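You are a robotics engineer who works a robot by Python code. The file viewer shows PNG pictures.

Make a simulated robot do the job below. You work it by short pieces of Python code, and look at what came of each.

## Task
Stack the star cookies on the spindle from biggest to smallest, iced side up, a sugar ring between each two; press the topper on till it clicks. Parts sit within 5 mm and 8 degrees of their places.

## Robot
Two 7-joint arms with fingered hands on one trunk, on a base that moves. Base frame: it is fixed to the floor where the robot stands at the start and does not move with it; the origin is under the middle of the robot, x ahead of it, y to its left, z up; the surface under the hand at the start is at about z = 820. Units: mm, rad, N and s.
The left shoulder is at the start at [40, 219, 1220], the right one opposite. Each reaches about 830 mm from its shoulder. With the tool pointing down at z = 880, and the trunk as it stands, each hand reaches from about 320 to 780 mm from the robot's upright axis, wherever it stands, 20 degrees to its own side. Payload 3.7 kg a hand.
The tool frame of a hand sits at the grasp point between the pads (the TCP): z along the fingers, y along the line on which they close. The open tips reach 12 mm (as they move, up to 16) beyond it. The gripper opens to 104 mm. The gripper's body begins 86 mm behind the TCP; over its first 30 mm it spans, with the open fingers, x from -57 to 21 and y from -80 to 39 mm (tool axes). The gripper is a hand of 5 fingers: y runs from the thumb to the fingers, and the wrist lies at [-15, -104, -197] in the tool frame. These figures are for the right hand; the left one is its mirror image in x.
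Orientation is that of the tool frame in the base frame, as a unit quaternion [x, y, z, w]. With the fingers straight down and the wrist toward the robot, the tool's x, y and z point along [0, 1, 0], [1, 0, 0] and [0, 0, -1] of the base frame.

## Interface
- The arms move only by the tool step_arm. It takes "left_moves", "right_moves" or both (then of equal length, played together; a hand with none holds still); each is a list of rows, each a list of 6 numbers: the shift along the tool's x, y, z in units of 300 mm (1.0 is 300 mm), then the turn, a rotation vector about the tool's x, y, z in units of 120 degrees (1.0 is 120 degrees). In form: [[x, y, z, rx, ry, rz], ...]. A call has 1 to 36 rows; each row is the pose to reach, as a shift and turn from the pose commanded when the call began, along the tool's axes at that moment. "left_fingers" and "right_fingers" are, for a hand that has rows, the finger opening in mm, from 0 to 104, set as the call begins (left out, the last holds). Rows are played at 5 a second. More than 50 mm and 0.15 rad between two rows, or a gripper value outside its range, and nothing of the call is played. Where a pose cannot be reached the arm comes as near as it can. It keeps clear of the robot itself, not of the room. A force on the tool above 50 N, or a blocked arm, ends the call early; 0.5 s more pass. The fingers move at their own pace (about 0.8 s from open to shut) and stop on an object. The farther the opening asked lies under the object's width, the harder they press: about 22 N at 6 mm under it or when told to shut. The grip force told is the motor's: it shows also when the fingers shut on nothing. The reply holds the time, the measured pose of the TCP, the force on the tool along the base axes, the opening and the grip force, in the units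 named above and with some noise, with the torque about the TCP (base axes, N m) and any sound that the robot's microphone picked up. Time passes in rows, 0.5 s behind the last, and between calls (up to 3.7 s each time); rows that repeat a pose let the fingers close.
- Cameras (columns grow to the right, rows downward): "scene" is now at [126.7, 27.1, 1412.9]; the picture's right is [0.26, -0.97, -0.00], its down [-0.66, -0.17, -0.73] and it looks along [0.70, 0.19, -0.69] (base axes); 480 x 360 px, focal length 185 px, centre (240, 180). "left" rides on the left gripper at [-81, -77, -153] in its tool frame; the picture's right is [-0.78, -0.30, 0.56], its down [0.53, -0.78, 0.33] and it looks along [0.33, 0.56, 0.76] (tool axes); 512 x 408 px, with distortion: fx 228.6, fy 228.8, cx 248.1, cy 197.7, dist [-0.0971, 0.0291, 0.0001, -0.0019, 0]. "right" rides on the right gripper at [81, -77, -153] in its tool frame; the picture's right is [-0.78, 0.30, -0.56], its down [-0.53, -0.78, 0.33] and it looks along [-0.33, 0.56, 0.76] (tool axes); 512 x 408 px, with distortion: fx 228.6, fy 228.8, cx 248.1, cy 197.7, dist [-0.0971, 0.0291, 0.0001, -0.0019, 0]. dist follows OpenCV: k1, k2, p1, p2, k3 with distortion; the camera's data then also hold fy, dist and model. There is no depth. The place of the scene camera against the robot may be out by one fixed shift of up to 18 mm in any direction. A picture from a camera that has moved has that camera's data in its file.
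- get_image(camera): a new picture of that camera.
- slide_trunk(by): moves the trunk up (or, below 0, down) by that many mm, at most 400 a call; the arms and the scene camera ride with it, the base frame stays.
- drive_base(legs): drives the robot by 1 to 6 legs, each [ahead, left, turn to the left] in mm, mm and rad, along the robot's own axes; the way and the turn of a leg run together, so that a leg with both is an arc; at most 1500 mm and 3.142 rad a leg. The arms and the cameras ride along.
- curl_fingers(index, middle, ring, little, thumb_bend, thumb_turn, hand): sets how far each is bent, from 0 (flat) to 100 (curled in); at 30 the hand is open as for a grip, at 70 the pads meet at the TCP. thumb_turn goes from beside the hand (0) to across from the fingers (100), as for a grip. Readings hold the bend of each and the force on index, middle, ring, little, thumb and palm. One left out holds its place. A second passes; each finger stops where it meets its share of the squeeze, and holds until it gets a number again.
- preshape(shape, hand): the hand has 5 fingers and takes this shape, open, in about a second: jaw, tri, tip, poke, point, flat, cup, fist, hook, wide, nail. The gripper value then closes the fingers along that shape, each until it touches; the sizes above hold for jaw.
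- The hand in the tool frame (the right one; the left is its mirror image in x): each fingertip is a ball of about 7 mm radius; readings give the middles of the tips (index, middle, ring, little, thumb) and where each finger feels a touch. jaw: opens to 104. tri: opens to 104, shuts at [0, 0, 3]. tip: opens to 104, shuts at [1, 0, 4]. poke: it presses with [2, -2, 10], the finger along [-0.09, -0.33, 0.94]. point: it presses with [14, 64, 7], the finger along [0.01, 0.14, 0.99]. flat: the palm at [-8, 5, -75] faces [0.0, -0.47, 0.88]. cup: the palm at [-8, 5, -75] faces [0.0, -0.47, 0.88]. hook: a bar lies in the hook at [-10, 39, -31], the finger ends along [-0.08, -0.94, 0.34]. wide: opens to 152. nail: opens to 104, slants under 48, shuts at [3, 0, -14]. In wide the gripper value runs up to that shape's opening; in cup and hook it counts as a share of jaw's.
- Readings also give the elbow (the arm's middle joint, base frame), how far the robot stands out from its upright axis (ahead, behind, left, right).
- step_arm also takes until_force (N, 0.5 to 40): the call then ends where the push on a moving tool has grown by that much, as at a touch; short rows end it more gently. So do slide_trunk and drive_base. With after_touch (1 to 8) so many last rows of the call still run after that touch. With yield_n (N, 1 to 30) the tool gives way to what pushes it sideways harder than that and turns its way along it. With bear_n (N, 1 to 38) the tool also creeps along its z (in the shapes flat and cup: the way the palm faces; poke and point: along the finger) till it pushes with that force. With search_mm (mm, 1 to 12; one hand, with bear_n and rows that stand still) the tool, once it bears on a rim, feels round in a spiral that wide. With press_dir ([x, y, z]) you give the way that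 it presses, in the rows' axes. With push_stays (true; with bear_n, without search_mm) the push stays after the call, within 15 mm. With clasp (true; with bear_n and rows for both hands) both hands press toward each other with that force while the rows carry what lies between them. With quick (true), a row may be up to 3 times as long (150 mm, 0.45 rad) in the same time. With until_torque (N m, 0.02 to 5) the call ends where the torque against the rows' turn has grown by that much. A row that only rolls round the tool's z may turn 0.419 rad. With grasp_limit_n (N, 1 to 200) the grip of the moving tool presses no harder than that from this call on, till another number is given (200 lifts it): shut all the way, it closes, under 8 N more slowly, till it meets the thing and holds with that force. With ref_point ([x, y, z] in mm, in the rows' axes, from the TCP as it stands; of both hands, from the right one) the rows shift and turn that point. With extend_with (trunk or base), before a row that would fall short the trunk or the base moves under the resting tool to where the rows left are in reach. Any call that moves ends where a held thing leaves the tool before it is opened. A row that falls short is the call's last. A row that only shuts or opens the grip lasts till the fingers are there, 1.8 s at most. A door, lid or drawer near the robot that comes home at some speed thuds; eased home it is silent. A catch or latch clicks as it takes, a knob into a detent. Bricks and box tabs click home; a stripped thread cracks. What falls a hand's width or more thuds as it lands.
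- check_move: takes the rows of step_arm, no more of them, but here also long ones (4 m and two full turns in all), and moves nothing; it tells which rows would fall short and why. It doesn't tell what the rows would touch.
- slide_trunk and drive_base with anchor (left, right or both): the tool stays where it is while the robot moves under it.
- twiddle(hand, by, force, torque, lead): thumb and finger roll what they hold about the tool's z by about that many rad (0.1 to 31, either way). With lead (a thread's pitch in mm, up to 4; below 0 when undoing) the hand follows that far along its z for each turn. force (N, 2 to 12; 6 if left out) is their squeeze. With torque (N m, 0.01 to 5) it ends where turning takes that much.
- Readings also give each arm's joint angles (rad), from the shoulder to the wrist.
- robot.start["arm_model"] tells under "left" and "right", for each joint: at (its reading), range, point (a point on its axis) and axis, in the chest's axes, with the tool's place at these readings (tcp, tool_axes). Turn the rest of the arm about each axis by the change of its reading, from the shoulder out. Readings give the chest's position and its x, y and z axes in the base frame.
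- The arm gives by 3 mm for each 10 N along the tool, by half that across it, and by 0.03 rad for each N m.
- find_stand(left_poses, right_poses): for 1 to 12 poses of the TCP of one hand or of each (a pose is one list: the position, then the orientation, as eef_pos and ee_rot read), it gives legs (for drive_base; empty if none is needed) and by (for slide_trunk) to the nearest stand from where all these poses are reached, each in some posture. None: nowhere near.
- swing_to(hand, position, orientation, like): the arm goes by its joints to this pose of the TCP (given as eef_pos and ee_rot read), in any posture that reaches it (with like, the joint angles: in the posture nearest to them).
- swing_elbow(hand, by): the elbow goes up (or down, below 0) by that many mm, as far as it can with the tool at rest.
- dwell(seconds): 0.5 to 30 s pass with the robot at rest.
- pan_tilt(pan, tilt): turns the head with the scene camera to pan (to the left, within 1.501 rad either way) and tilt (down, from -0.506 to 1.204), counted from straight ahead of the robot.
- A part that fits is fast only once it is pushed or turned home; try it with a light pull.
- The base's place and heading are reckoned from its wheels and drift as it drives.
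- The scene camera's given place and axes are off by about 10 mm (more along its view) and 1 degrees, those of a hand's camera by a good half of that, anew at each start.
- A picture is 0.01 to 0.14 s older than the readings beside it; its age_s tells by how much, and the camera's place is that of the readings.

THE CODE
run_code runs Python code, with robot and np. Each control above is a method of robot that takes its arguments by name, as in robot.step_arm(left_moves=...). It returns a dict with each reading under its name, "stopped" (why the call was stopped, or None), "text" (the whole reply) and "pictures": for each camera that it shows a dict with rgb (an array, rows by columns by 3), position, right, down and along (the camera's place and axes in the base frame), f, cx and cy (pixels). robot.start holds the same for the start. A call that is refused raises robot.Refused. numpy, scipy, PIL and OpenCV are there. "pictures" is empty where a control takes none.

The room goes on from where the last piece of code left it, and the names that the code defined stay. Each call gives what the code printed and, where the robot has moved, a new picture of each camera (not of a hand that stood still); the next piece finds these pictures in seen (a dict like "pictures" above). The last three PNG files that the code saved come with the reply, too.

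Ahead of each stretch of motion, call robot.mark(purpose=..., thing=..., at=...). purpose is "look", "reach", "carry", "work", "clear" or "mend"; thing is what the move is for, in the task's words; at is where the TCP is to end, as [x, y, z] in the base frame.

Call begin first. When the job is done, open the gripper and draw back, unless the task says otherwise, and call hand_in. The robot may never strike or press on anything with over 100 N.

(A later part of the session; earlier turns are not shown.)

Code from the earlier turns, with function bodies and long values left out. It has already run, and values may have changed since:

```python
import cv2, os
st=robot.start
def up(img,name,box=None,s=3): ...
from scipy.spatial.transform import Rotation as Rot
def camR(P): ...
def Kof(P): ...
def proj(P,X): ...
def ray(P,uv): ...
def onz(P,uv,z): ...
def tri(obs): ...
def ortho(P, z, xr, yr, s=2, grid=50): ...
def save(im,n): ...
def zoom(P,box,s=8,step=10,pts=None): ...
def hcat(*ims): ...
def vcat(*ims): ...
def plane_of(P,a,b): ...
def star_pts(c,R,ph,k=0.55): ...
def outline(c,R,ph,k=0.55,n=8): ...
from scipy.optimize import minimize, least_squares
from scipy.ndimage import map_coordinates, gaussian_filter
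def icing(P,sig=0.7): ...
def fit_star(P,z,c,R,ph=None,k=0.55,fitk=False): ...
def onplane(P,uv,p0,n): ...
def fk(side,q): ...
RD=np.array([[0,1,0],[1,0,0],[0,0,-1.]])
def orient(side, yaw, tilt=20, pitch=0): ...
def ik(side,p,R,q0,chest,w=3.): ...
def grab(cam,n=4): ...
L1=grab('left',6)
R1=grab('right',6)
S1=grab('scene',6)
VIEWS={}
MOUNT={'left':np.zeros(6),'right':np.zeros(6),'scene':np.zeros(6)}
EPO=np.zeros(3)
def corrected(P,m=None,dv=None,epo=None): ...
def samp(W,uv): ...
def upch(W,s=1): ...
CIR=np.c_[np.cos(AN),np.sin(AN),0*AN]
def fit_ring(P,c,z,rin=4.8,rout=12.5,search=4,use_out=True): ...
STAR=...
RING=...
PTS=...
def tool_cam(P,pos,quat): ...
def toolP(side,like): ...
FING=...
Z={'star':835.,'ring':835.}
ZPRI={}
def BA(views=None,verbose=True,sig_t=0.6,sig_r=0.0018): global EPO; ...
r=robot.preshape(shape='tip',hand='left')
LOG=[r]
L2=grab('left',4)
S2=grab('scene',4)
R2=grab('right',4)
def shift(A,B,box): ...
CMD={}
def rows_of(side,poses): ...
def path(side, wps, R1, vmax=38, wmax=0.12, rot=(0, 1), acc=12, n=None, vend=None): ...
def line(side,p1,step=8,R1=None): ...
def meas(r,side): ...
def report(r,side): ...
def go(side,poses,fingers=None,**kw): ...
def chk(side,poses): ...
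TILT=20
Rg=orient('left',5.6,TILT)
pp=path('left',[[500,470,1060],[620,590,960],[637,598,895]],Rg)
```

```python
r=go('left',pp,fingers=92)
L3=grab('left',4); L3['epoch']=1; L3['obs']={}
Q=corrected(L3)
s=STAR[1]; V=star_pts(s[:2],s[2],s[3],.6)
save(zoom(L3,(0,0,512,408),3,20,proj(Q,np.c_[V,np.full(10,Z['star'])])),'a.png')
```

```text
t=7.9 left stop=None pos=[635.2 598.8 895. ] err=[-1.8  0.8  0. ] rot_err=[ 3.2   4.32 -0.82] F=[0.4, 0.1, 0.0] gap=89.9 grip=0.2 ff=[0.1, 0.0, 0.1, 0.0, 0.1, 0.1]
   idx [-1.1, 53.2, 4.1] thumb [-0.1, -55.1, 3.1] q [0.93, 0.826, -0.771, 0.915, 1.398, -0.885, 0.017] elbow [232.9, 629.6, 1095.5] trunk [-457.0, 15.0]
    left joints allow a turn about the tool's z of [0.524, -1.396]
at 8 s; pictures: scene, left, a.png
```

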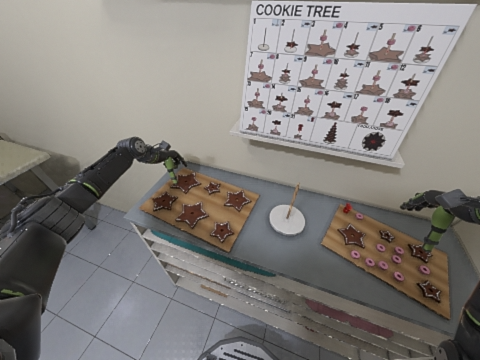

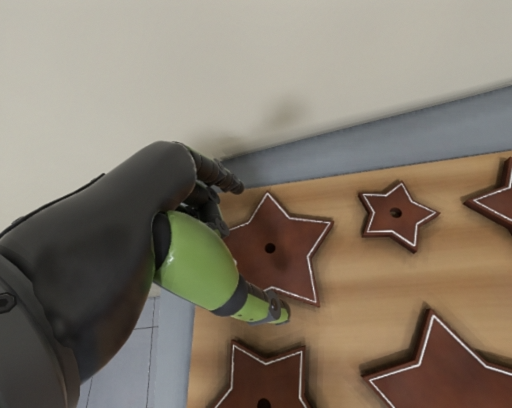

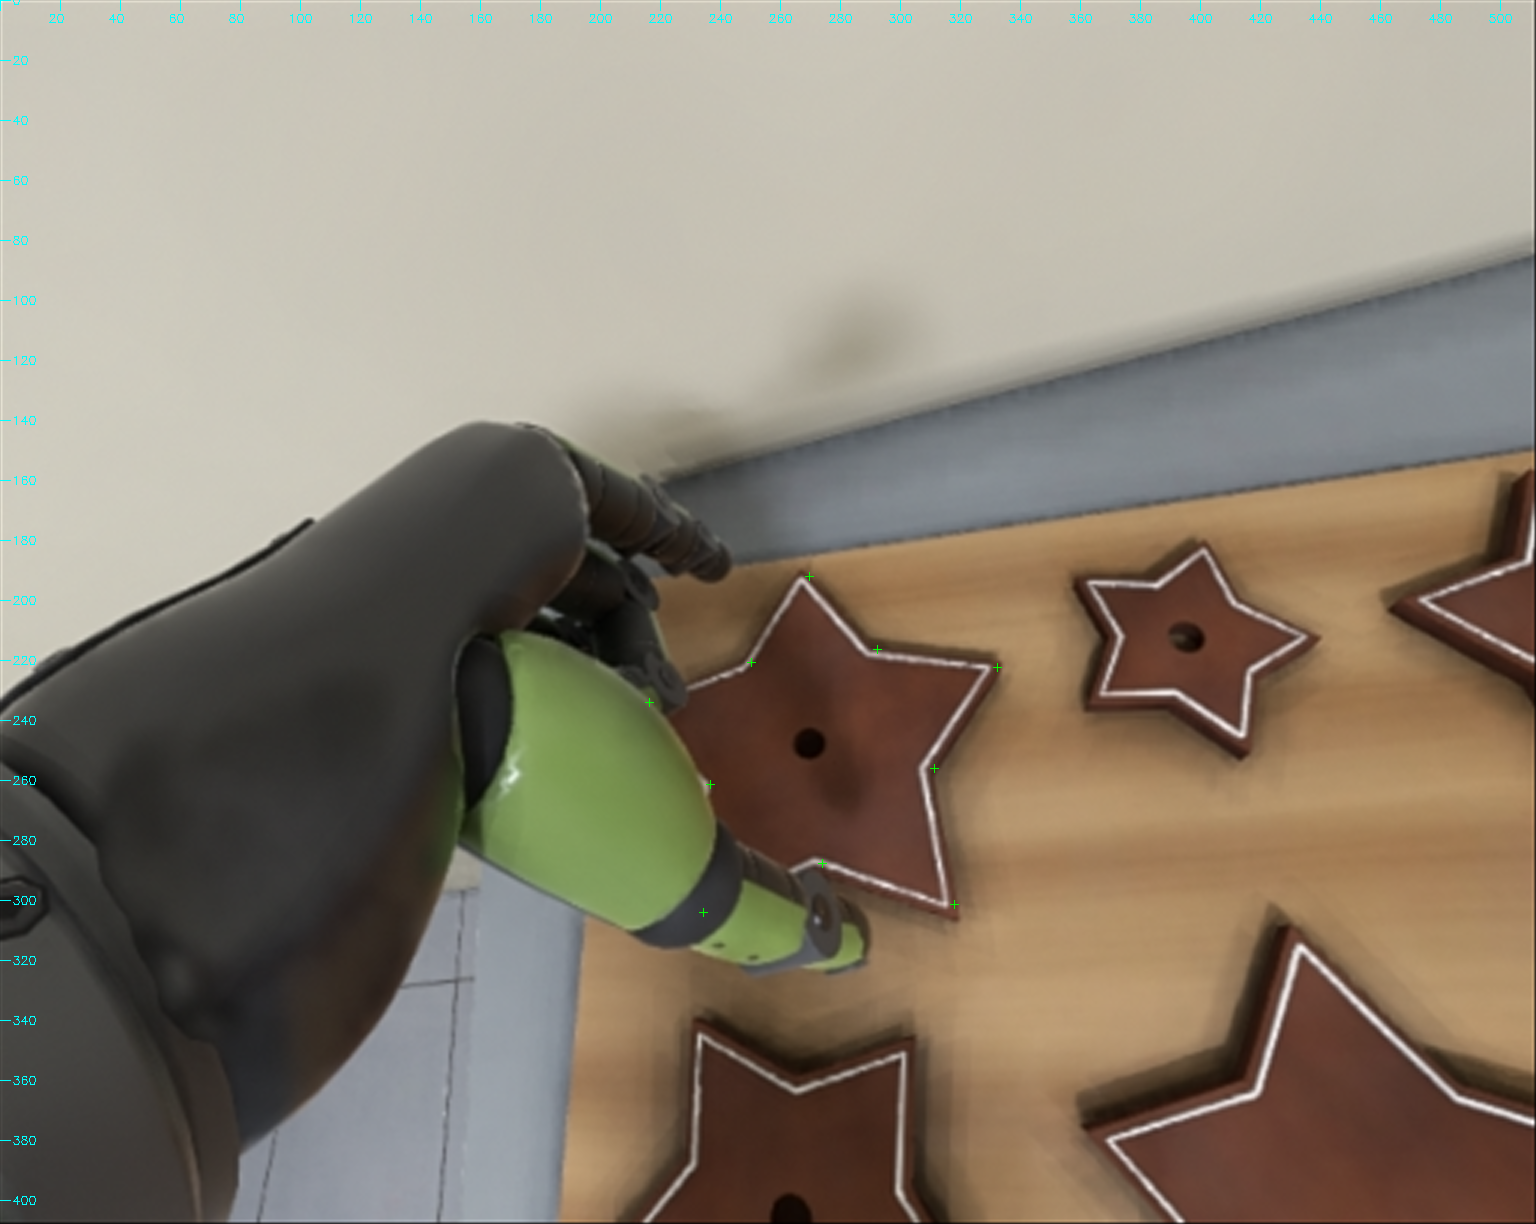

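```python
def handmask(P):
    m=np.ones(P['rgb'].shape[:2],np.uint8)
    if P['cam']=='scene': return m
    poly=np.array([(0,228),(100,168),(160,136),(185,138),(248,178),(248,200),(232,205),(234,240),(245,270),(296,300),(296,335),(240,332),(155,290),(135,340),(85,385),(85,408),(0,408)])
    if P['cam']=='right': poly=np.c_[498-poly[:,0],poly[:,1]+2]; poly[poly[:,0]>=498,0]=512
    cv2.fillPoly(m,[poly.astype(np.int32)],0); return m
def inview(P,uv,m,b=3):
    h,w=m.shape; ok=(uv[:,0]>b)&(uv[:,0]<w-1-b)&(uv[:,1]>b)&(uv[:,1]<h-1-b)
    ok[ok]=m[uv[ok,1].round().astype(int),uv[ok,0].round().astype(int)]>0; return ok
def infront(P,X): 
    Xc=(np.atleast_2d(X)-P['position'])@camR(P); return (Xc[:,2]>20)&(np.hypot(Xc[:,0],Xc[:,1])<1.7*Xc[:,2])
def fit_star2(Q,z,s,k=0.6,m=None,srch=3,fixR=False):
    m=handmask(Q) if m is None else m
    o=outline(s[:2],s[2],s[3],k,14); X=np.c_[o,np.full(len(o),z)]; ok=inview(Q,proj(Q,X),m)&infront(Q,X)
    if ok.mean()<0.3: return None
    W=icing(Q,0.8); W2=icing(Q,1.6)
    def sc(p,W=W):
        o=outline(p[:2],s[2] if fixR else p[2],p[3],k,14)[ok]; uv=proj(Q,np.c_[o,np.full(len(o),z)])
        return -np.mean(map_coordinates(W,[uv[:,1],uv[:,0]],order=2,mode='nearest',prefilter=False))
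    g=np.arange(-srch,srch+.1,1.5)
    p=min((np.array([s[0]+a,s[1]+b,s[2],s[3]+c]) for a in g for b in g for c in (-3,0,3)),key=lambda p:sc(p,W2))
    for Wx in (W2,W):
        r=minimize(sc,p,args=(Wx,),method='Nelder-Mead',options=dict(xatol=.01,fatol=1e-3,initial_simplex=np.vstack([p,p+np.diag([.7,.7,.7,1.])]))); p=r.x
    if fixR: p[2]=s[2]
    return p,r.fun,ok.mean()
GONE=set()
def observe(name,P,stars=None,rings=None,minvis=0.55,quiet=False):
    P.setdefault('epoch',1); P.setdefault('obs',{}); Q=corrected(P); m=handmask(P)
    for i in (STAR if stars is None else stars):
        if ('star',i) in GONE: continue
        o=fit_star2(Q,Z['star'],STAR[i])
        if o is None or o[2]<minvis or o[1]>-8: continue
        p=o[0]; V=star_pts(p[:2],p[2],p[3],0.6)[::2]; P['obs'][('star',i)]=proj(Q,np.c_[V,np.full(5,Z['star'])])
        if not quiet: print(name,'star',i,p-STAR[i],round(o[1],1),round(o[2],2))
    for k in (RING if rings is None else rings):
        if ('ring',k) in GONE: continue
        X=np.array([*RING[k],Z['ring']])+13*CIR
        if not (infront(Q,X).all() and inview(Q,proj(Q,X),m).all()): continue
        p,f=fit_ring(Q,RING[k],Z['ring'],rin=4.7,rout=12.1,search=2)
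        if f>-50: continue
        P['obs'][('ring',k)]=proj(Q,[[*p,Z['ring']]])
        if not quiet: print(name,'ring',k,p-RING[k],round(f,1))
    VIEWS[name]=P
for n in ('L1',): 
    for k in ('ledgeLt','ledgeLb'): VIEWS[n]['obs'].pop(('pt',k),None)
observe('L3',L3,stars=[1,7,4],rings=[],minvis=0.4)
BA()
print({k:np.round(v,1) for k,v in STAR.items()},PTS['tip'],PTS['foot'],PTS['bL1'])
Q=corrected(L3)
save(ortho(Q,Z['star'],(480,720),(370,680),5,10),'a.png')
```

```text
L3 star 1 [ 0.09  2.7  -1.02  0.66] -42.7 0.64
L3 star 7 [ 1.03  4.31 -0.16 -0.31] -51.4 1.0
L3 star 4 [ 1.2   2.72 -1.09  0.1 ] -42.6 0.46
chi2/n 0.16769993778911974 Z [841.75 840.93] [1.66 1.69] epo [0.99 0.12 0.44]
left [-2.9   2.11  7.09 -1.73 -0.04 -1.65] [0.8  0.7  1.63 0.7  0.66 0.64]
right [-0.28  1.   -0.34  0.76 -0.32  0.93] [0.9  0.87 1.53 0.96 0.87 0.67]
scene [-7.27 -4.23  9.25 -3.82  5.33 -0.42] [1.86 1.94 1.42 0.89 0.76 0.59]
S0 [ 0.15  0.01 -0.1  -0.11  0.16 -0.06] rms 0.19
L0 [-0.04  0.11 -0.57 -0.06  0.35  0.2 ] rms 0.18
R0 [-0.07 -0.11  0.31  0.13  0.05 -0.03] rms 0.09
S1 [-0.13  0.02  0.09 -0.   -0.1  -0.02] rms 0.2
L1 [ 0.06  0.22  0.15 -0.08 -0.42  0.02] rms 0.16
R1 [ 0.08 -0.17 -0.13 -0.09 -0.13  0.01] rms 0.11
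L3 [-0.05 -0.07  0.25  0.06  0.09 -0.13] rms 0.05
{1: array([642.2, 590.3,  63.3,  60.2]), 2: array([492.8, 491.9,  58.3,  60.1]), 3: array([599.5, 347.5,  53. ,  60.5]), 4: array([520.2, 626. ,  48.6,  19.9]), 5: array([544.4, -78.2,  43.2,   1.9]), 6: array([451.2, 361.8,  38.4,  54.9]), 7: array([638.7, 464.1,  33.7,  33.9]), 8: array([ 535.6, -280.1,   28.5,   48.5]), 9: array([ 416.5, -258. ,   23.7,   63.2]), 10: array([ 573.4, -193.6,   18.3,   48.4])} [np.float64(559.2407833658632), np.float64(144.11123032418715), np.float64(1023.2186508190339)] [np.float64(559.2451897176635), np.float64(144.15522995821695), np.float64(840.299069396238)] [np.float64(386.9788934463453), np.float64(318.68487087816646), np.float64(829.9371834690195)]
at 8 s; pictures: a.png
```

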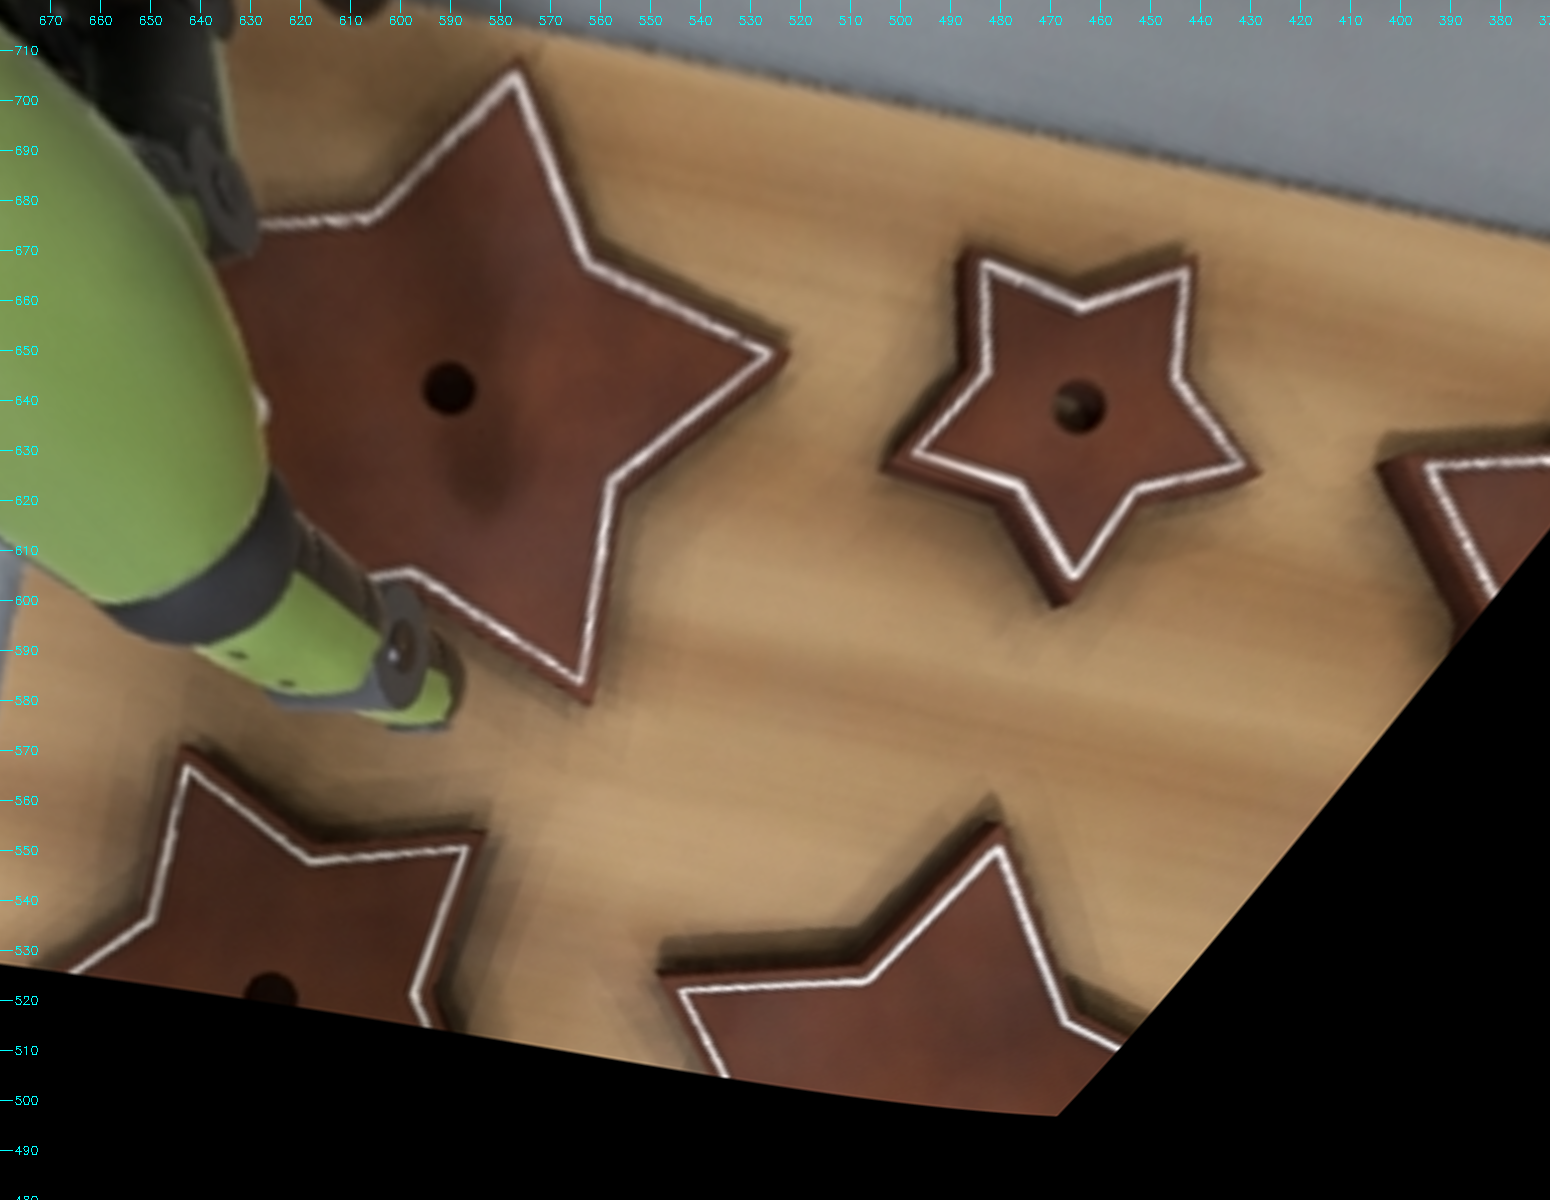

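```python
def actual(P):
    side=P['cam']; Q=corrected(P); T=corrected(toolP(side,P))
    R=camR(Q)@camR(T).T; return Q['position']-R@T['position'],R
def sync(P):
    side=P['cam']; p,R=actual(P)
    print('sync',side,p-CMD[side][0],Rot.from_matrix(R@CMD[side][1].T).as_rotvec()*1000)
    CMD[side]=(p,CMD[side][1]); return p,R
sync(L3)
def star_grip(side,s,yaw,flip=False):
    rn=0.6*s[2]+2+7.7; sg=(1 if side=='left' else -1)*(-1 if flip else 1); a=np.radians(yaw+90*sg)
    return np.array(s[:2])+rn*np.cos(np.radians(72))*np.array([np.cos(a),np.sin(a)]), 2*rn*np.sin(np.radians(72))-14
yaw=STAR[1][3]-54; c,gap=star_grip('left',STAR[1],yaw); print(c,gap)
Rg=orient('left',yaw,TILT,1.0); mid=Rg@np.array([-0.6,-0.7,5.0]); xy=c-mid[:2]; print(xy)
pp=path('left',[[*xy,875],[*xy,850]],Rg,acc=6)
r=go('left',pp)
L4=grab('left',4); observe('L4',L4,stars=[1,7,4],rings=[],minvis=0.4); BA(); sync(L4); print(STAR[1])
save(zoom(L4,(160,140,400,370),5,20,proj(corrected(toolP('left',L4)),r['left_fingertips'])),'a.png')
```

```text
sync left [-0.94 -0.58 -0.19] [5.88 2.41 1.06]
[640.64 604.94] 76.65313443045594
[641.01 607.27]
t=9.5 left stop=None pos=[639.8 607.5 851.7] err=[-1.21  0.23  1.7 ] rot_err=[-6.67  5.51 -3.16] F=[-0.2, -0.4, -0.5] gap=89.9 grip=0.1 ff=[0.1, 0.0, 0.1, 0.0, 0.0, 0.1]
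   idx [-1.1, 53.2, 4.1] thumb [-0.1, -55.1, 3.1] q [0.904, 0.744, -0.728, 0.733, 1.454, -0.815, -0.157] elbow [239.6, 608.4, 1084.5] trunk [-457.0, 15.0]
    left joints allow a turn about the tool's z of [0.175, -1.396]
L4 star 1 [ 0.27 -0.79 -0.5   0.05] -47.2 0.64
L4 star 7 [ 0.38  0.01 -0.15  0.05] -58.9 1.0
chi2/n 0.16614516645967264 Z [841.24 840.45] [1.54 1.57] epo [ 0.9  -0.01  0.41]
left [-3.13  2.15  7.39 -1.59  0.18 -1.56] [0.78 0.67 1.62 0.62 0.62 0.63]
right [-0.28  0.93 -0.07  0.58 -0.25  0.97] [0.89 0.87 1.48 0.96 0.87 0.65]
scene [-7.61 -4.3   9.59 -3.88  5.55 -0.33] [1.84 1.94 1.41 0.88 0.74 0.58]
S0 [ 0.12  0.01 -0.05 -0.1   0.16 -0.04] rms 0.2
L0 [ 0.01  0.12 -0.65 -0.03  0.34  0.22] rms 0.18
R0 [-0.09 -0.13  0.32  0.13  0.05 -0.03] rms 0.09
S1 [-0.1   0.01  0.05 -0.01 -0.1  -0.04] rms 0.2
L1 [ 0.11  0.14  0.07 -0.1  -0.44  0.01] rms 0.16
R1 [ 0.05 -0.21 -0.16 -0.1  -0.12 -0.02] rms 0.11
L3 [ 0.25 -0.29 -0.1   0.04  0.06 -0.07] rms 0.06
L4 [-0.35  0.35  0.53  0.01  0.04 -0.1 ] rms 0.05
sync left [ 0.63 -1.16  1.87] [-4.48  4.16 -1.66]
[np.float64(642.7480129154626), np.float64(590.084429778998), np.float64(63.14985254128131), np.float64(60.21083813998321)]
at 9 s; pictures: scene, left, a.png
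```

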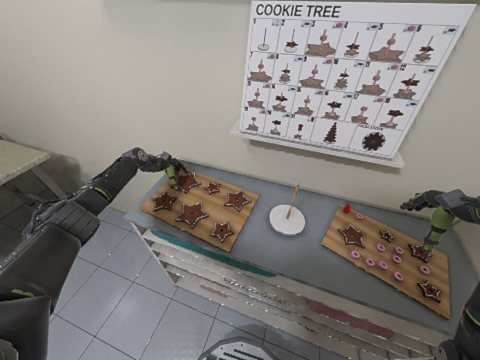

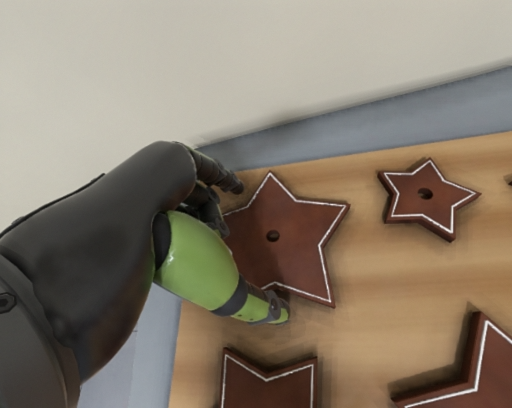

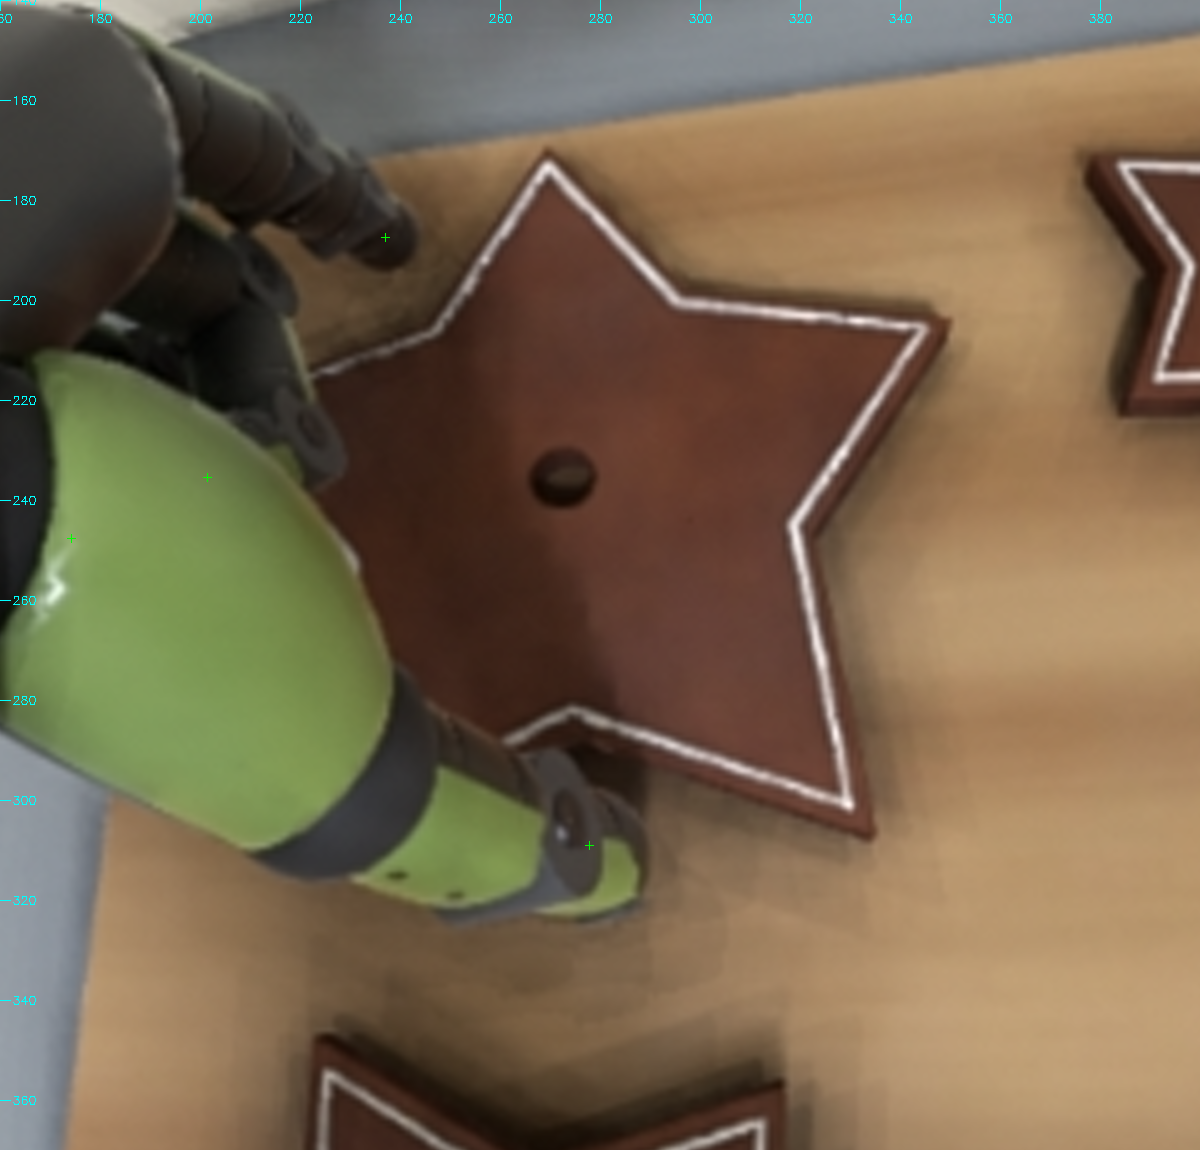

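```python
c,gap=star_grip('left',STAR[1],yaw); xy=c-mid[:2]
p0=CMD['left'][0].copy(); print(p0,xy)
pp=[(np.array([*xy,z]),Rg) for z in [849.5,847.5,846,845,844,843,842,841,840,839,838,837]]
r=go('left',pp,until_force=2.5)
print(r['text'])
L5=grab('left',4); observe('L5',L5,stars=[1,7],rings=[],minvis=0.4); BA(); print(actual(L5)[0],STAR[1])
save(zoom(L5,(160,140,400,370),5,20,proj(corrected(toolP('left',L5)),r['left_fingertips'])),'a.png')
```

```text
[641.64 606.11 851.87] [641.53 607.03]
t=12.4 left stop=stopped in row 12 (left hand): the force on the tool changed by as much as was asked; the commanded pose now lies on the row's line, as far along as the tool got pos=[640.5 608.9 837.8] err=[-1.03  1.87  0.8 ] rot_err=[-2.35  7.39 -2.01] F=[-1.2, -0.4, 1.1] gap=92.7 grip=0.0 ff=[0.0, 0.1, 0.1, 0.0, 0.9, 0.0]
   idx [-1.1, 53.2, 4.1] thumb [0.6, -54.2, 3.6] q [0.906, 0.71, -0.714, 0.661, 1.468, -0.803, -0.222] elbow [246.5, 601.9, 1078.7] trunk [-458.0, 14.0]
    left_touch [None, None, None, None, [1.8, -55.3, 10.3]]
    left joints allow a turn about the tool's z of [0.175, -1.222]
    stopped in row 12 (left hand) the force on the tool changed by as much as was asked; the commanded pose now lies on the row's line, as far along as the tool got
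STOPPED time: 12.4
left_eef_pos: [640.5, 608.9, 837.8]
left_ee_rot: [0.659, 0.732, -0.113, 0.133]
left_contact_force: [-1.2, -0.4, 1.1]
left_ft_torque: [-0.03, 0.08, -0.02]
left_finger_gap: 92.7
left_grip_force: 0.0
left_shape: tip
left_bend: [34.0, 93.0, 95.0, 96.0, 33.0, 98.0]
left_finger forces: [0.0, 0.1, 0.1, 0.0, 0.9, 0.0]
left_fingertips: [[-1.1, 53.2, 4.1], [8.8, -4.4, -47.1], [25.2, -6.5, -55.6],
time: 12.4
left_eef_pos: [640.5, 608.9, 837.8]
left_ee_rot: [0.659, 0.732, -0.113, 0.133]
left_contact_force: [-1.2, -0.4, 1.1]
left_ft_torque: [-0.03, 0.08, -0.02]
left_finger_gap: 92.7
left_grip_force: 0.0
left_shape: tip
left_bend: [34.0, 93.0, 95.0, 96.0, 33.0, 98.0]
left_finger forces: [0.0, 0.1, 0.1, 0.0, 0.9, 0.0]
left_fingertips: [[-1.1, 53.2, 4.1], [8.8, -4.4, -47.1], [25.2, -6.5, -55.6], [36.2, -8.6, -62.3], [0.6, -54.2, 3.6]]
left_touch: [-, -, -, -, [1.8, -55.3, 10.3]]
left_joint angles: [0.906, 0.71, -0.714, 0.661, 1.468, -0.803, -0.222]
left_elbow: [246.5, 601.9, 1078.7]
right_eef_pos: [477.2, -134.3, 1024.4]
right_ee_rot: [0.708, 0.706, -0.001, 0.0]
right_contact_force: [0.3, -0.2, -0.2]
right_ft_torque: [-0.01, 0.02, -0.03]
right_finger_gap: 103.3
right_grip_force: 0.1
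right_shape: jaw
right_bend: [30.0, 30.0, 30.0, 30.0, 30.0, 97.0]
right_finger forces: [0.1, 0.0, 0.1, 0.0, 0.0, 0.0]
right_fingertips: [[6.3, 57.9, 2.9], [-11.1, 58.7, 4.8], [-27.8, 59.3, 0.6], [-43.5, 57.1, -18.8], [0.2, -58.7, 2.0]]
right_joint angles: [0.539, 0.37, 0.166, 2.054, 0.417, -1.972, 0.037]
right_elbow: [207.7, -149.9, 977.2]
left joints allow a turn about the tool's z of: [0.175, -1.222]
trunk travel left (down, up): [-458.0, 14.0]
robot x, y, heading: [-0.6, 189.0, -0.003]
stands out: [702.0, 300.0, 550.0, 399.0]
chest position: [4.2, 188.2, 1219.4]
chest axes: [[1.0, -0.0029, -0.0025], [0.0029, 1.0, -0.0006], [0.0025, 0.0005, 1.0]]
head pan, tilt: [0.258, 0.754]
stopped in row 12 (left hand): the force on the tool changed by as much as was asked; the commanded pose now lies on the row's line, as far along as the tool got
L5 star 1 [-0.4  -0.27 -0.13 -0.01] -46.6 0.6
L5 star 7 [-0.29 -0.07 -0.    0.  ] -55.1 1.0
chi2/n 0.15968933030222124 Z [841.23 840.44] [1.49 1.52] epo [ 0.91 -0.02  0.42]
left [-3.16  2.11  7.39 -1.63  0.22 -1.57] [0.76 0.65 1.6  0.58 0.6  0.61]
right [-0.27  0.93 -0.05  0.58 -0.25  0.94] [0.89 0.86 1.46 0.95 0.86 0.65]
scene [-7.58 -4.31  9.61 -3.91  5.54 -0.35] [1.84 1.93 1.4  0.88 0.74 0.57]
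S0 [ 0.11  0.02 -0.05 -0.1   0.16 -0.04] rms 0.2
L0 [ 0.01  0.12 -0.67 -0.03  0.34  0.22] rms 0.18
R0 [-0.08 -0.14  0.33  0.13  0.05 -0.03] rms 0.09
S1 [-0.09  0.01  0.04 -0.01 -0.1  -0.04] rms 0.2
L1 [ 0.11  0.13  0.06 -0.11 -0.43  0.01] rms 0.16
R1 [ 0.05 -0.22 -0.16 -0.11 -0.12 -0.02] rms 0.11
L3 [ 0.17 -0.35 -0.17  0.02  0.07 -0.06] rms 0.06
L4 [-0.43  0.29  0.45 -0.02  0.05 -0.08] rms 0.05
L5 [ 0.16  0.15  0.17  0.04 -0.01 -0.03] rms 0.03
[642.1  607.61 838.42] [np.float64(642.6329145596941), np.float64(589.9956585498985), np.float64(63.118283257855865), np.float64(60.20751113450498)]
at 12 s; pictures: scene, left, a.png
```

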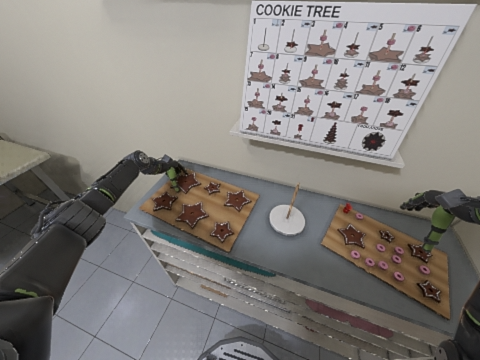

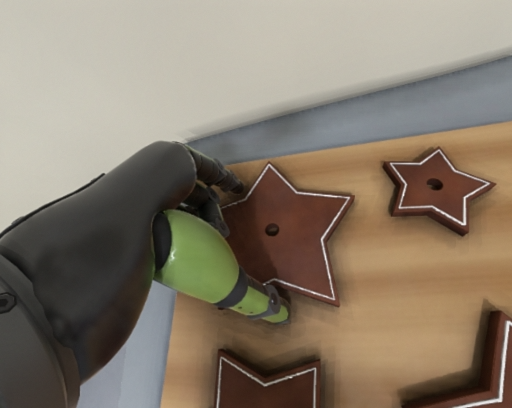

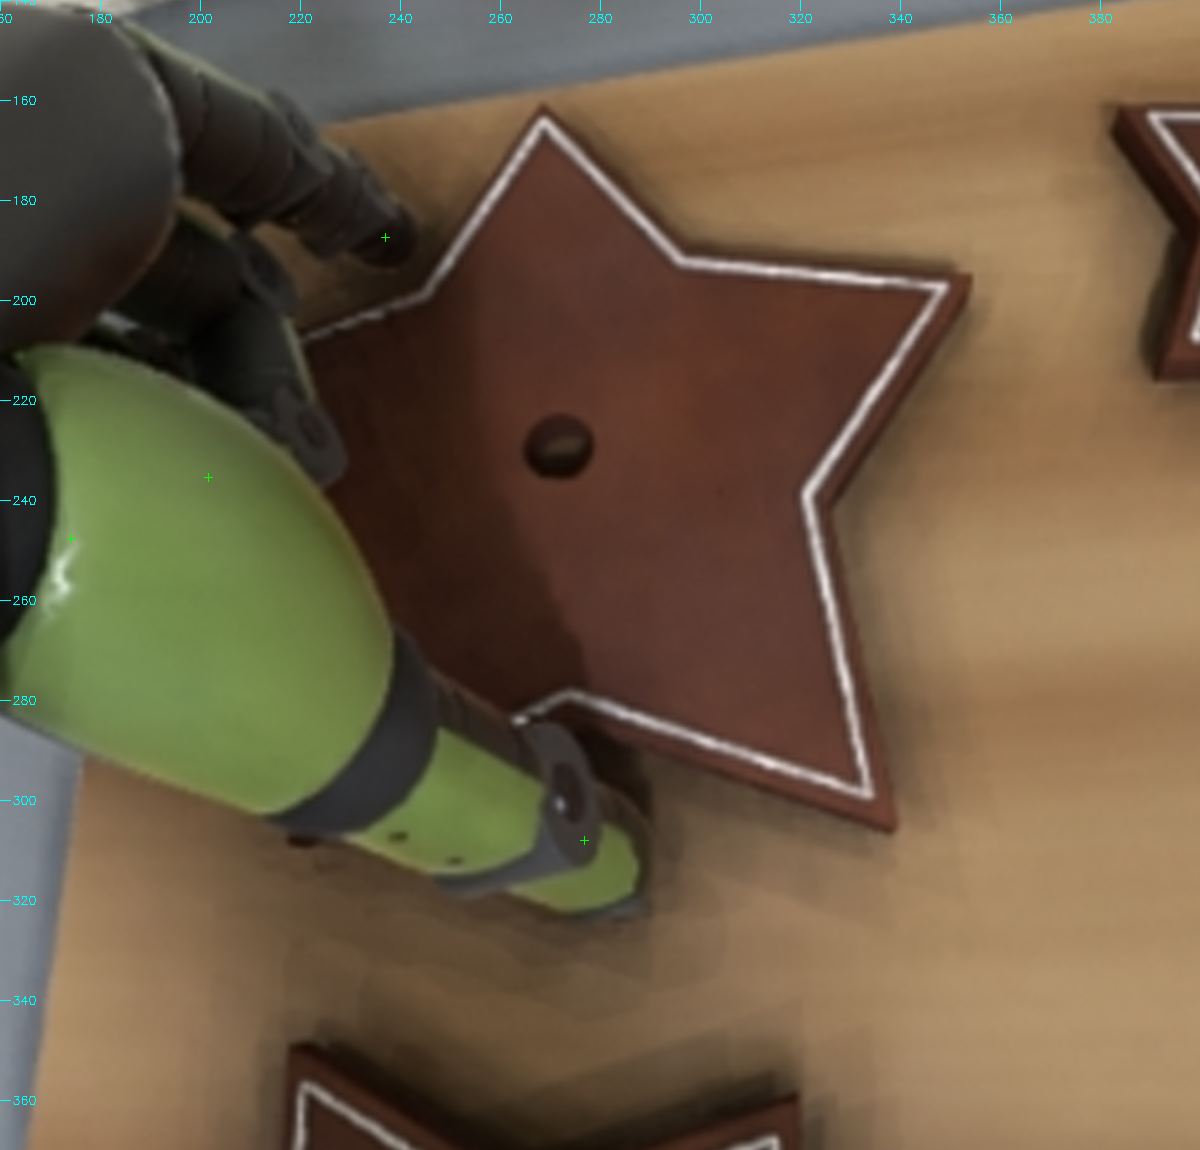

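```python
CMD['left']=(np.array([641.8,607.5,838.2]),Rg)
def outer(s):
    a=np.radians(s[3]+36*np.arange(10)); r_=np.where(np.arange(10)%2==0,s[2]+4.3,0.6*s[2]+2.1)
    return np.c_[s[0]+r_*np.cos(a),s[1]+r_*np.sin(a)]
def over(P,box,sc,sets):
    im=zoom(P,box,sc,10); Q=corrected(P)
    for X,col in sets:
        for p in proj(Q,X): cv2.drawMarker(im,(int(round((p[0]-box[0])*sc)),int(round((p[1]-box[1])*sc))),col,cv2.MARKER_CROSS,7,1)
    return im
def sets(i): return [(np.c_[outer(STAR[i]),np.full(10,Z['star']-t)],col) for t,col in ((0,(0,255,0)),(8,(255,255,0)),(12,(0,128,255)))]
save(hcat(over(L5,(375,140,500,240),8,sets(7)),over(L3,(455,150,512,240),9,sets(3))),'a.png')
save(hcat(over(L5,(390,300,512,408),8,sets(2)),over(L5,(255,215,290,245),20,[(np.array([*STAR[1][:2],Z['star']-t])+5.3*CIR[::2],col) for t,col in ((0,(0,255,0)),(8,(255,255,0)),(12,(0,128,255)))])),'b.png')
```

```text
at 12 s; pictures: a.png, b.png
```

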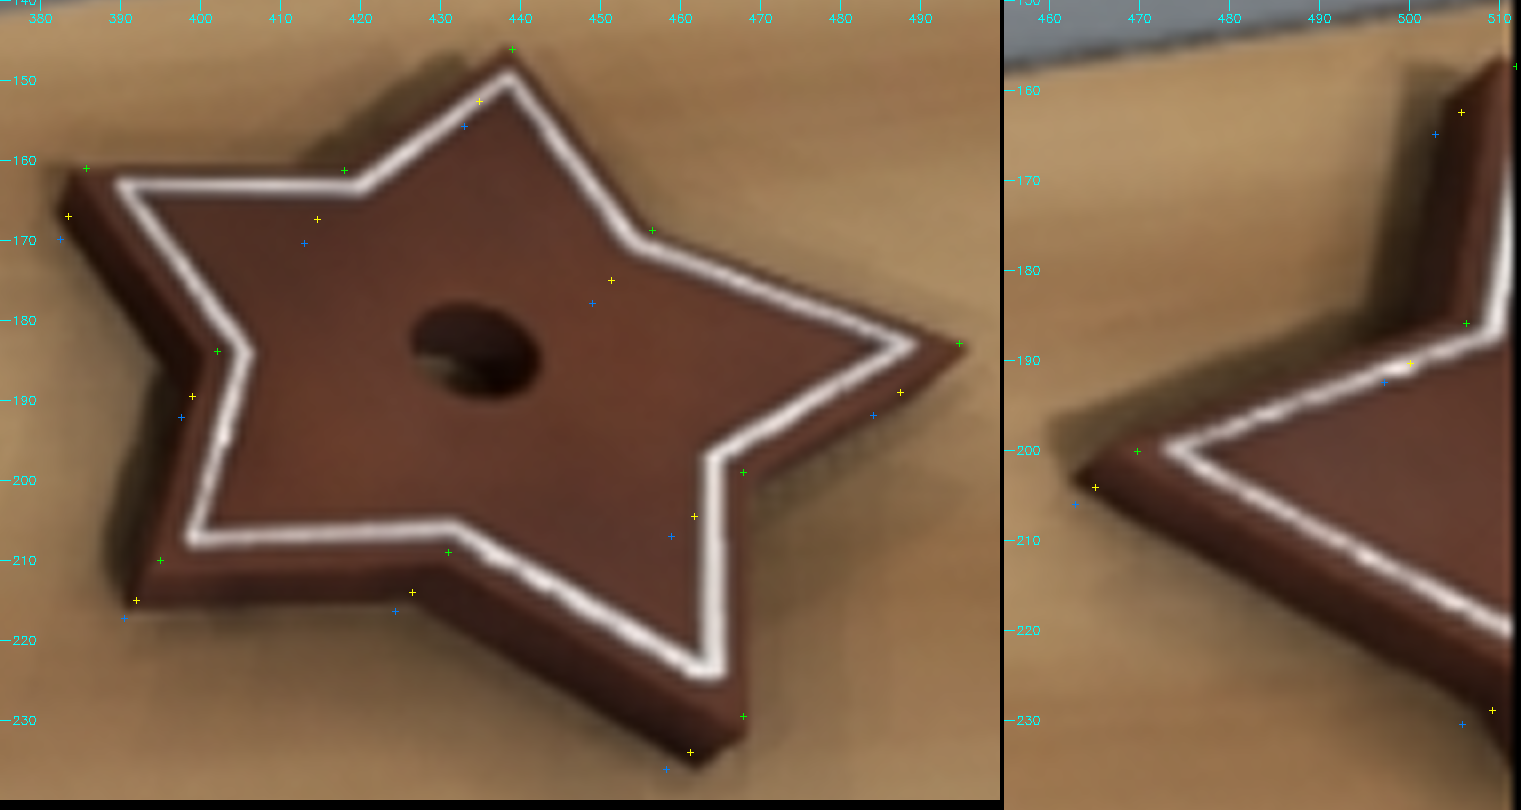

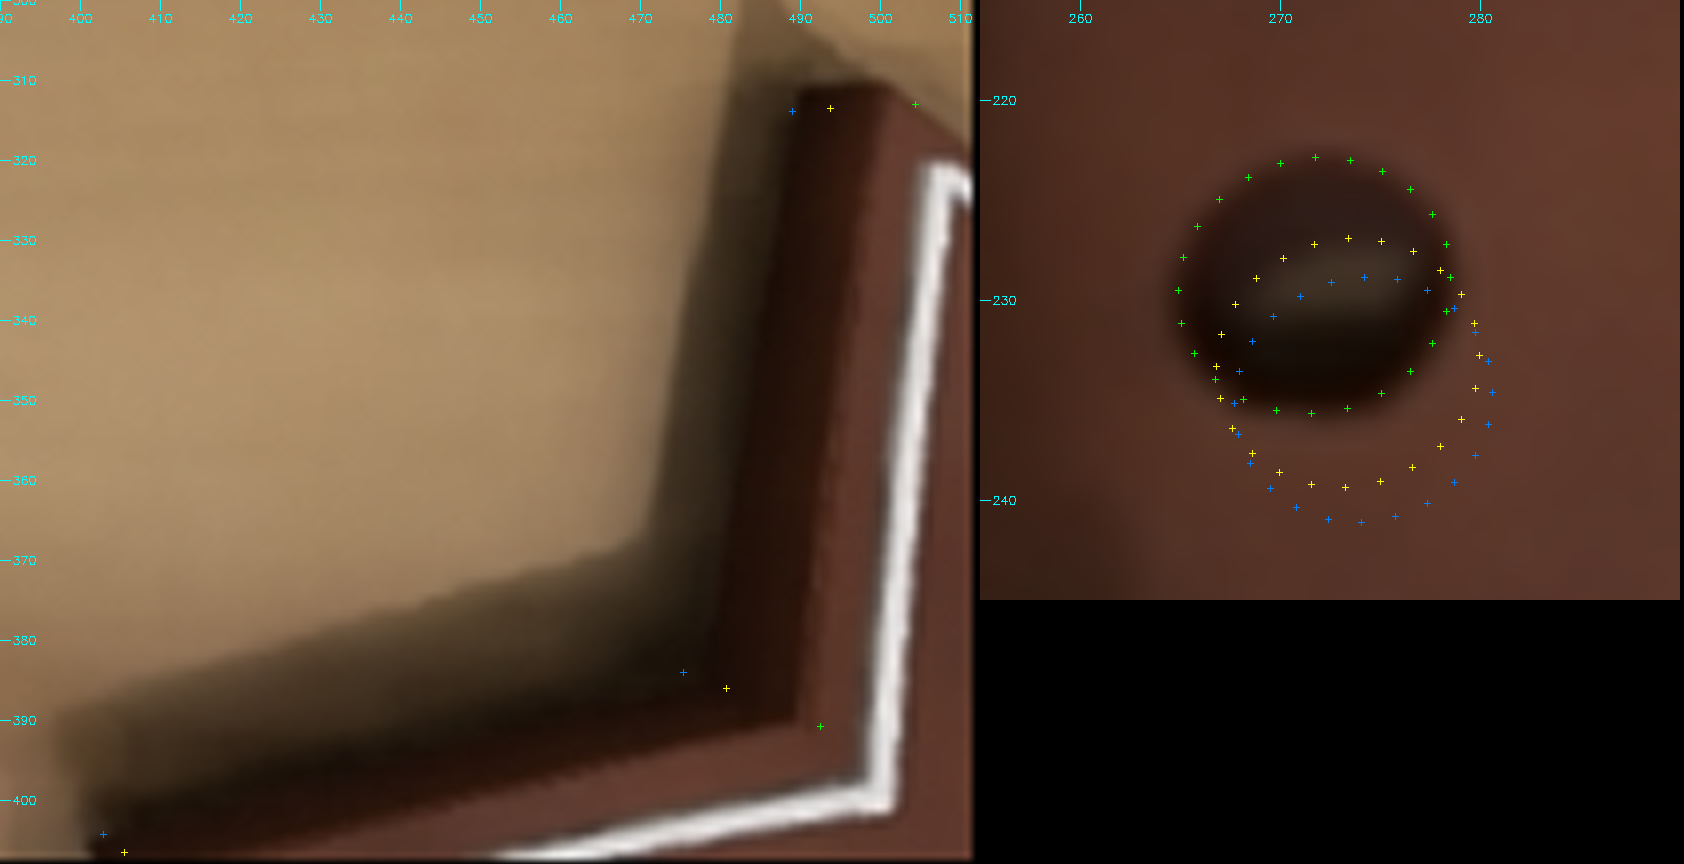

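```python
ZPRI['star']=836.2
BA(); print(actual(L5)[0],np.round(STAR[1],2),np.round(PTS['tip'],1),np.round(PTS['foot'],1))
def star_grip(side,s,yaw,flip=False):
    rn=0.6*s[2]+3.2+7.7; sg=(1 if side=='left' else -1)*(-1 if flip else 1); a=np.radians(yaw+90*sg)
    return np.array(s[:2])+rn*np.cos(np.radians(72))*np.array([np.cos(a),np.sin(a)]), 2*rn*np.sin(np.radians(72))-14
def outer(s):
    a=np.radians(s[3]+36*np.arange(10)); r_=np.where(np.arange(10)%2==0,s[2]+5.3,0.6*s[2]+3.2)
    return np.c_[s[0]+r_*np.cos(a),s[1]+r_*np.sin(a)]
c,gap=star_grip('left',STAR[1],yaw); xy=c-mid[:2]; print(xy,gap)
pa=actual(L5)[0]; CMD['left']=(np.array([pa[0],pa[1],838.2]),Rg)
d=xy-pa[:2]; print('lateral',d)
```

```text
chi2/n 0.17587668357724714 Z [836.98 836.19] [0.64 0.71] epo [ 0.39 -1.36  0.52]
left [-3.85  2.09 11.7  -1.38  0.79 -1.36] [0.72 0.64 0.92 0.57 0.57 0.61]
right [-0.39  0.52  2.89  0.19 -0.12  1.08] [0.88 0.85 1.13 0.95 0.86 0.64]
scene [-9.18 -4.19 12.12 -4.14  6.2  -0.24] [1.77 1.94 1.18 0.88 0.71 0.57]
S0 [ 0.09  0.07  0.07 -0.06  0.12 -0.06] rms 0.2
L0 [-0.08 -0.15 -0.26 -0.05  0.34  0.27] rms 0.17
R0 [ 0.01  0.03  0.23  0.19  0.03 -0.04] rms 0.09
S1 [-0.07 -0.04 -0.08 -0.06 -0.05 -0.04] rms 0.21
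L1 [-0.06 -0.32 -0.1  -0.39 -0.3  -0.05] rms 0.15
R1 [-0.03 -0.1  -0.36 -0.14 -0.06 -0.01] rms 0.11
L3 [ 0.27 -0.21 -0.23  0.06  0.01 -0.07] rms 0.06
L4 [-0.36  0.43  0.25  0.09  0.03 -0.08] rms 0.05
L5 [ 0.24  0.28 -0.09  0.16 -0.03 -0.02] rms 0.03
[642.18 607.76 838.16] [645.59 590.94  63.36  60.12] [ 562.2  144.2 1019.1] [562.2 144.2 835.2]
[644.32 608.3 ] 79.04031306338474
lateral [2.14 0.54]
at 12 s; pictures: none, as the robot has not moved
```

```python
p=np.array([*xy,839.7])
r=go('left',[(p,Rg)]*4,fingers=0,grasp_limit_n=7)
L6=grab('left',4); L6['epoch']=1
save(zoom(L6,(160,140,400,370),5,20,proj(corrected(toolP('left',L6)),r['left_fingertips'])),'a.png')
```

```text
t=13.7 left stop=None pos=[643.4 609.6 840.4] err=[-0.92  1.3   0.7 ] rot_err=[-2.35  7.39 -2.01] F=[-0.5, 0.2, 1.4] gap=72.7 grip=7.4 ff=[5.1, 0.1, 0.0, 0.0, 6.8, 0.0]
   idx [0.0, 40.6, 3.3] thumb [-1.0, -48.2, 3.3] q [0.918, 0.702, -0.712, 0.637, 1.471, -0.81, -0.237] elbow [249.6, 602.2, 1081.0] trunk [-458.0, 14.0]
    left_mean force [-0.63, -0.45, 1.46]
    left_touch [[0.3, 35.3, 4.0], None, None, None, [0.4, -44.9, 5.0]]
    right_mean force [0.01, -0.01, -0.09]
    left joints allow a turn about the tool's z of [0.175, -1.222]
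at 14 s; pictures: scene, left, a.png
```

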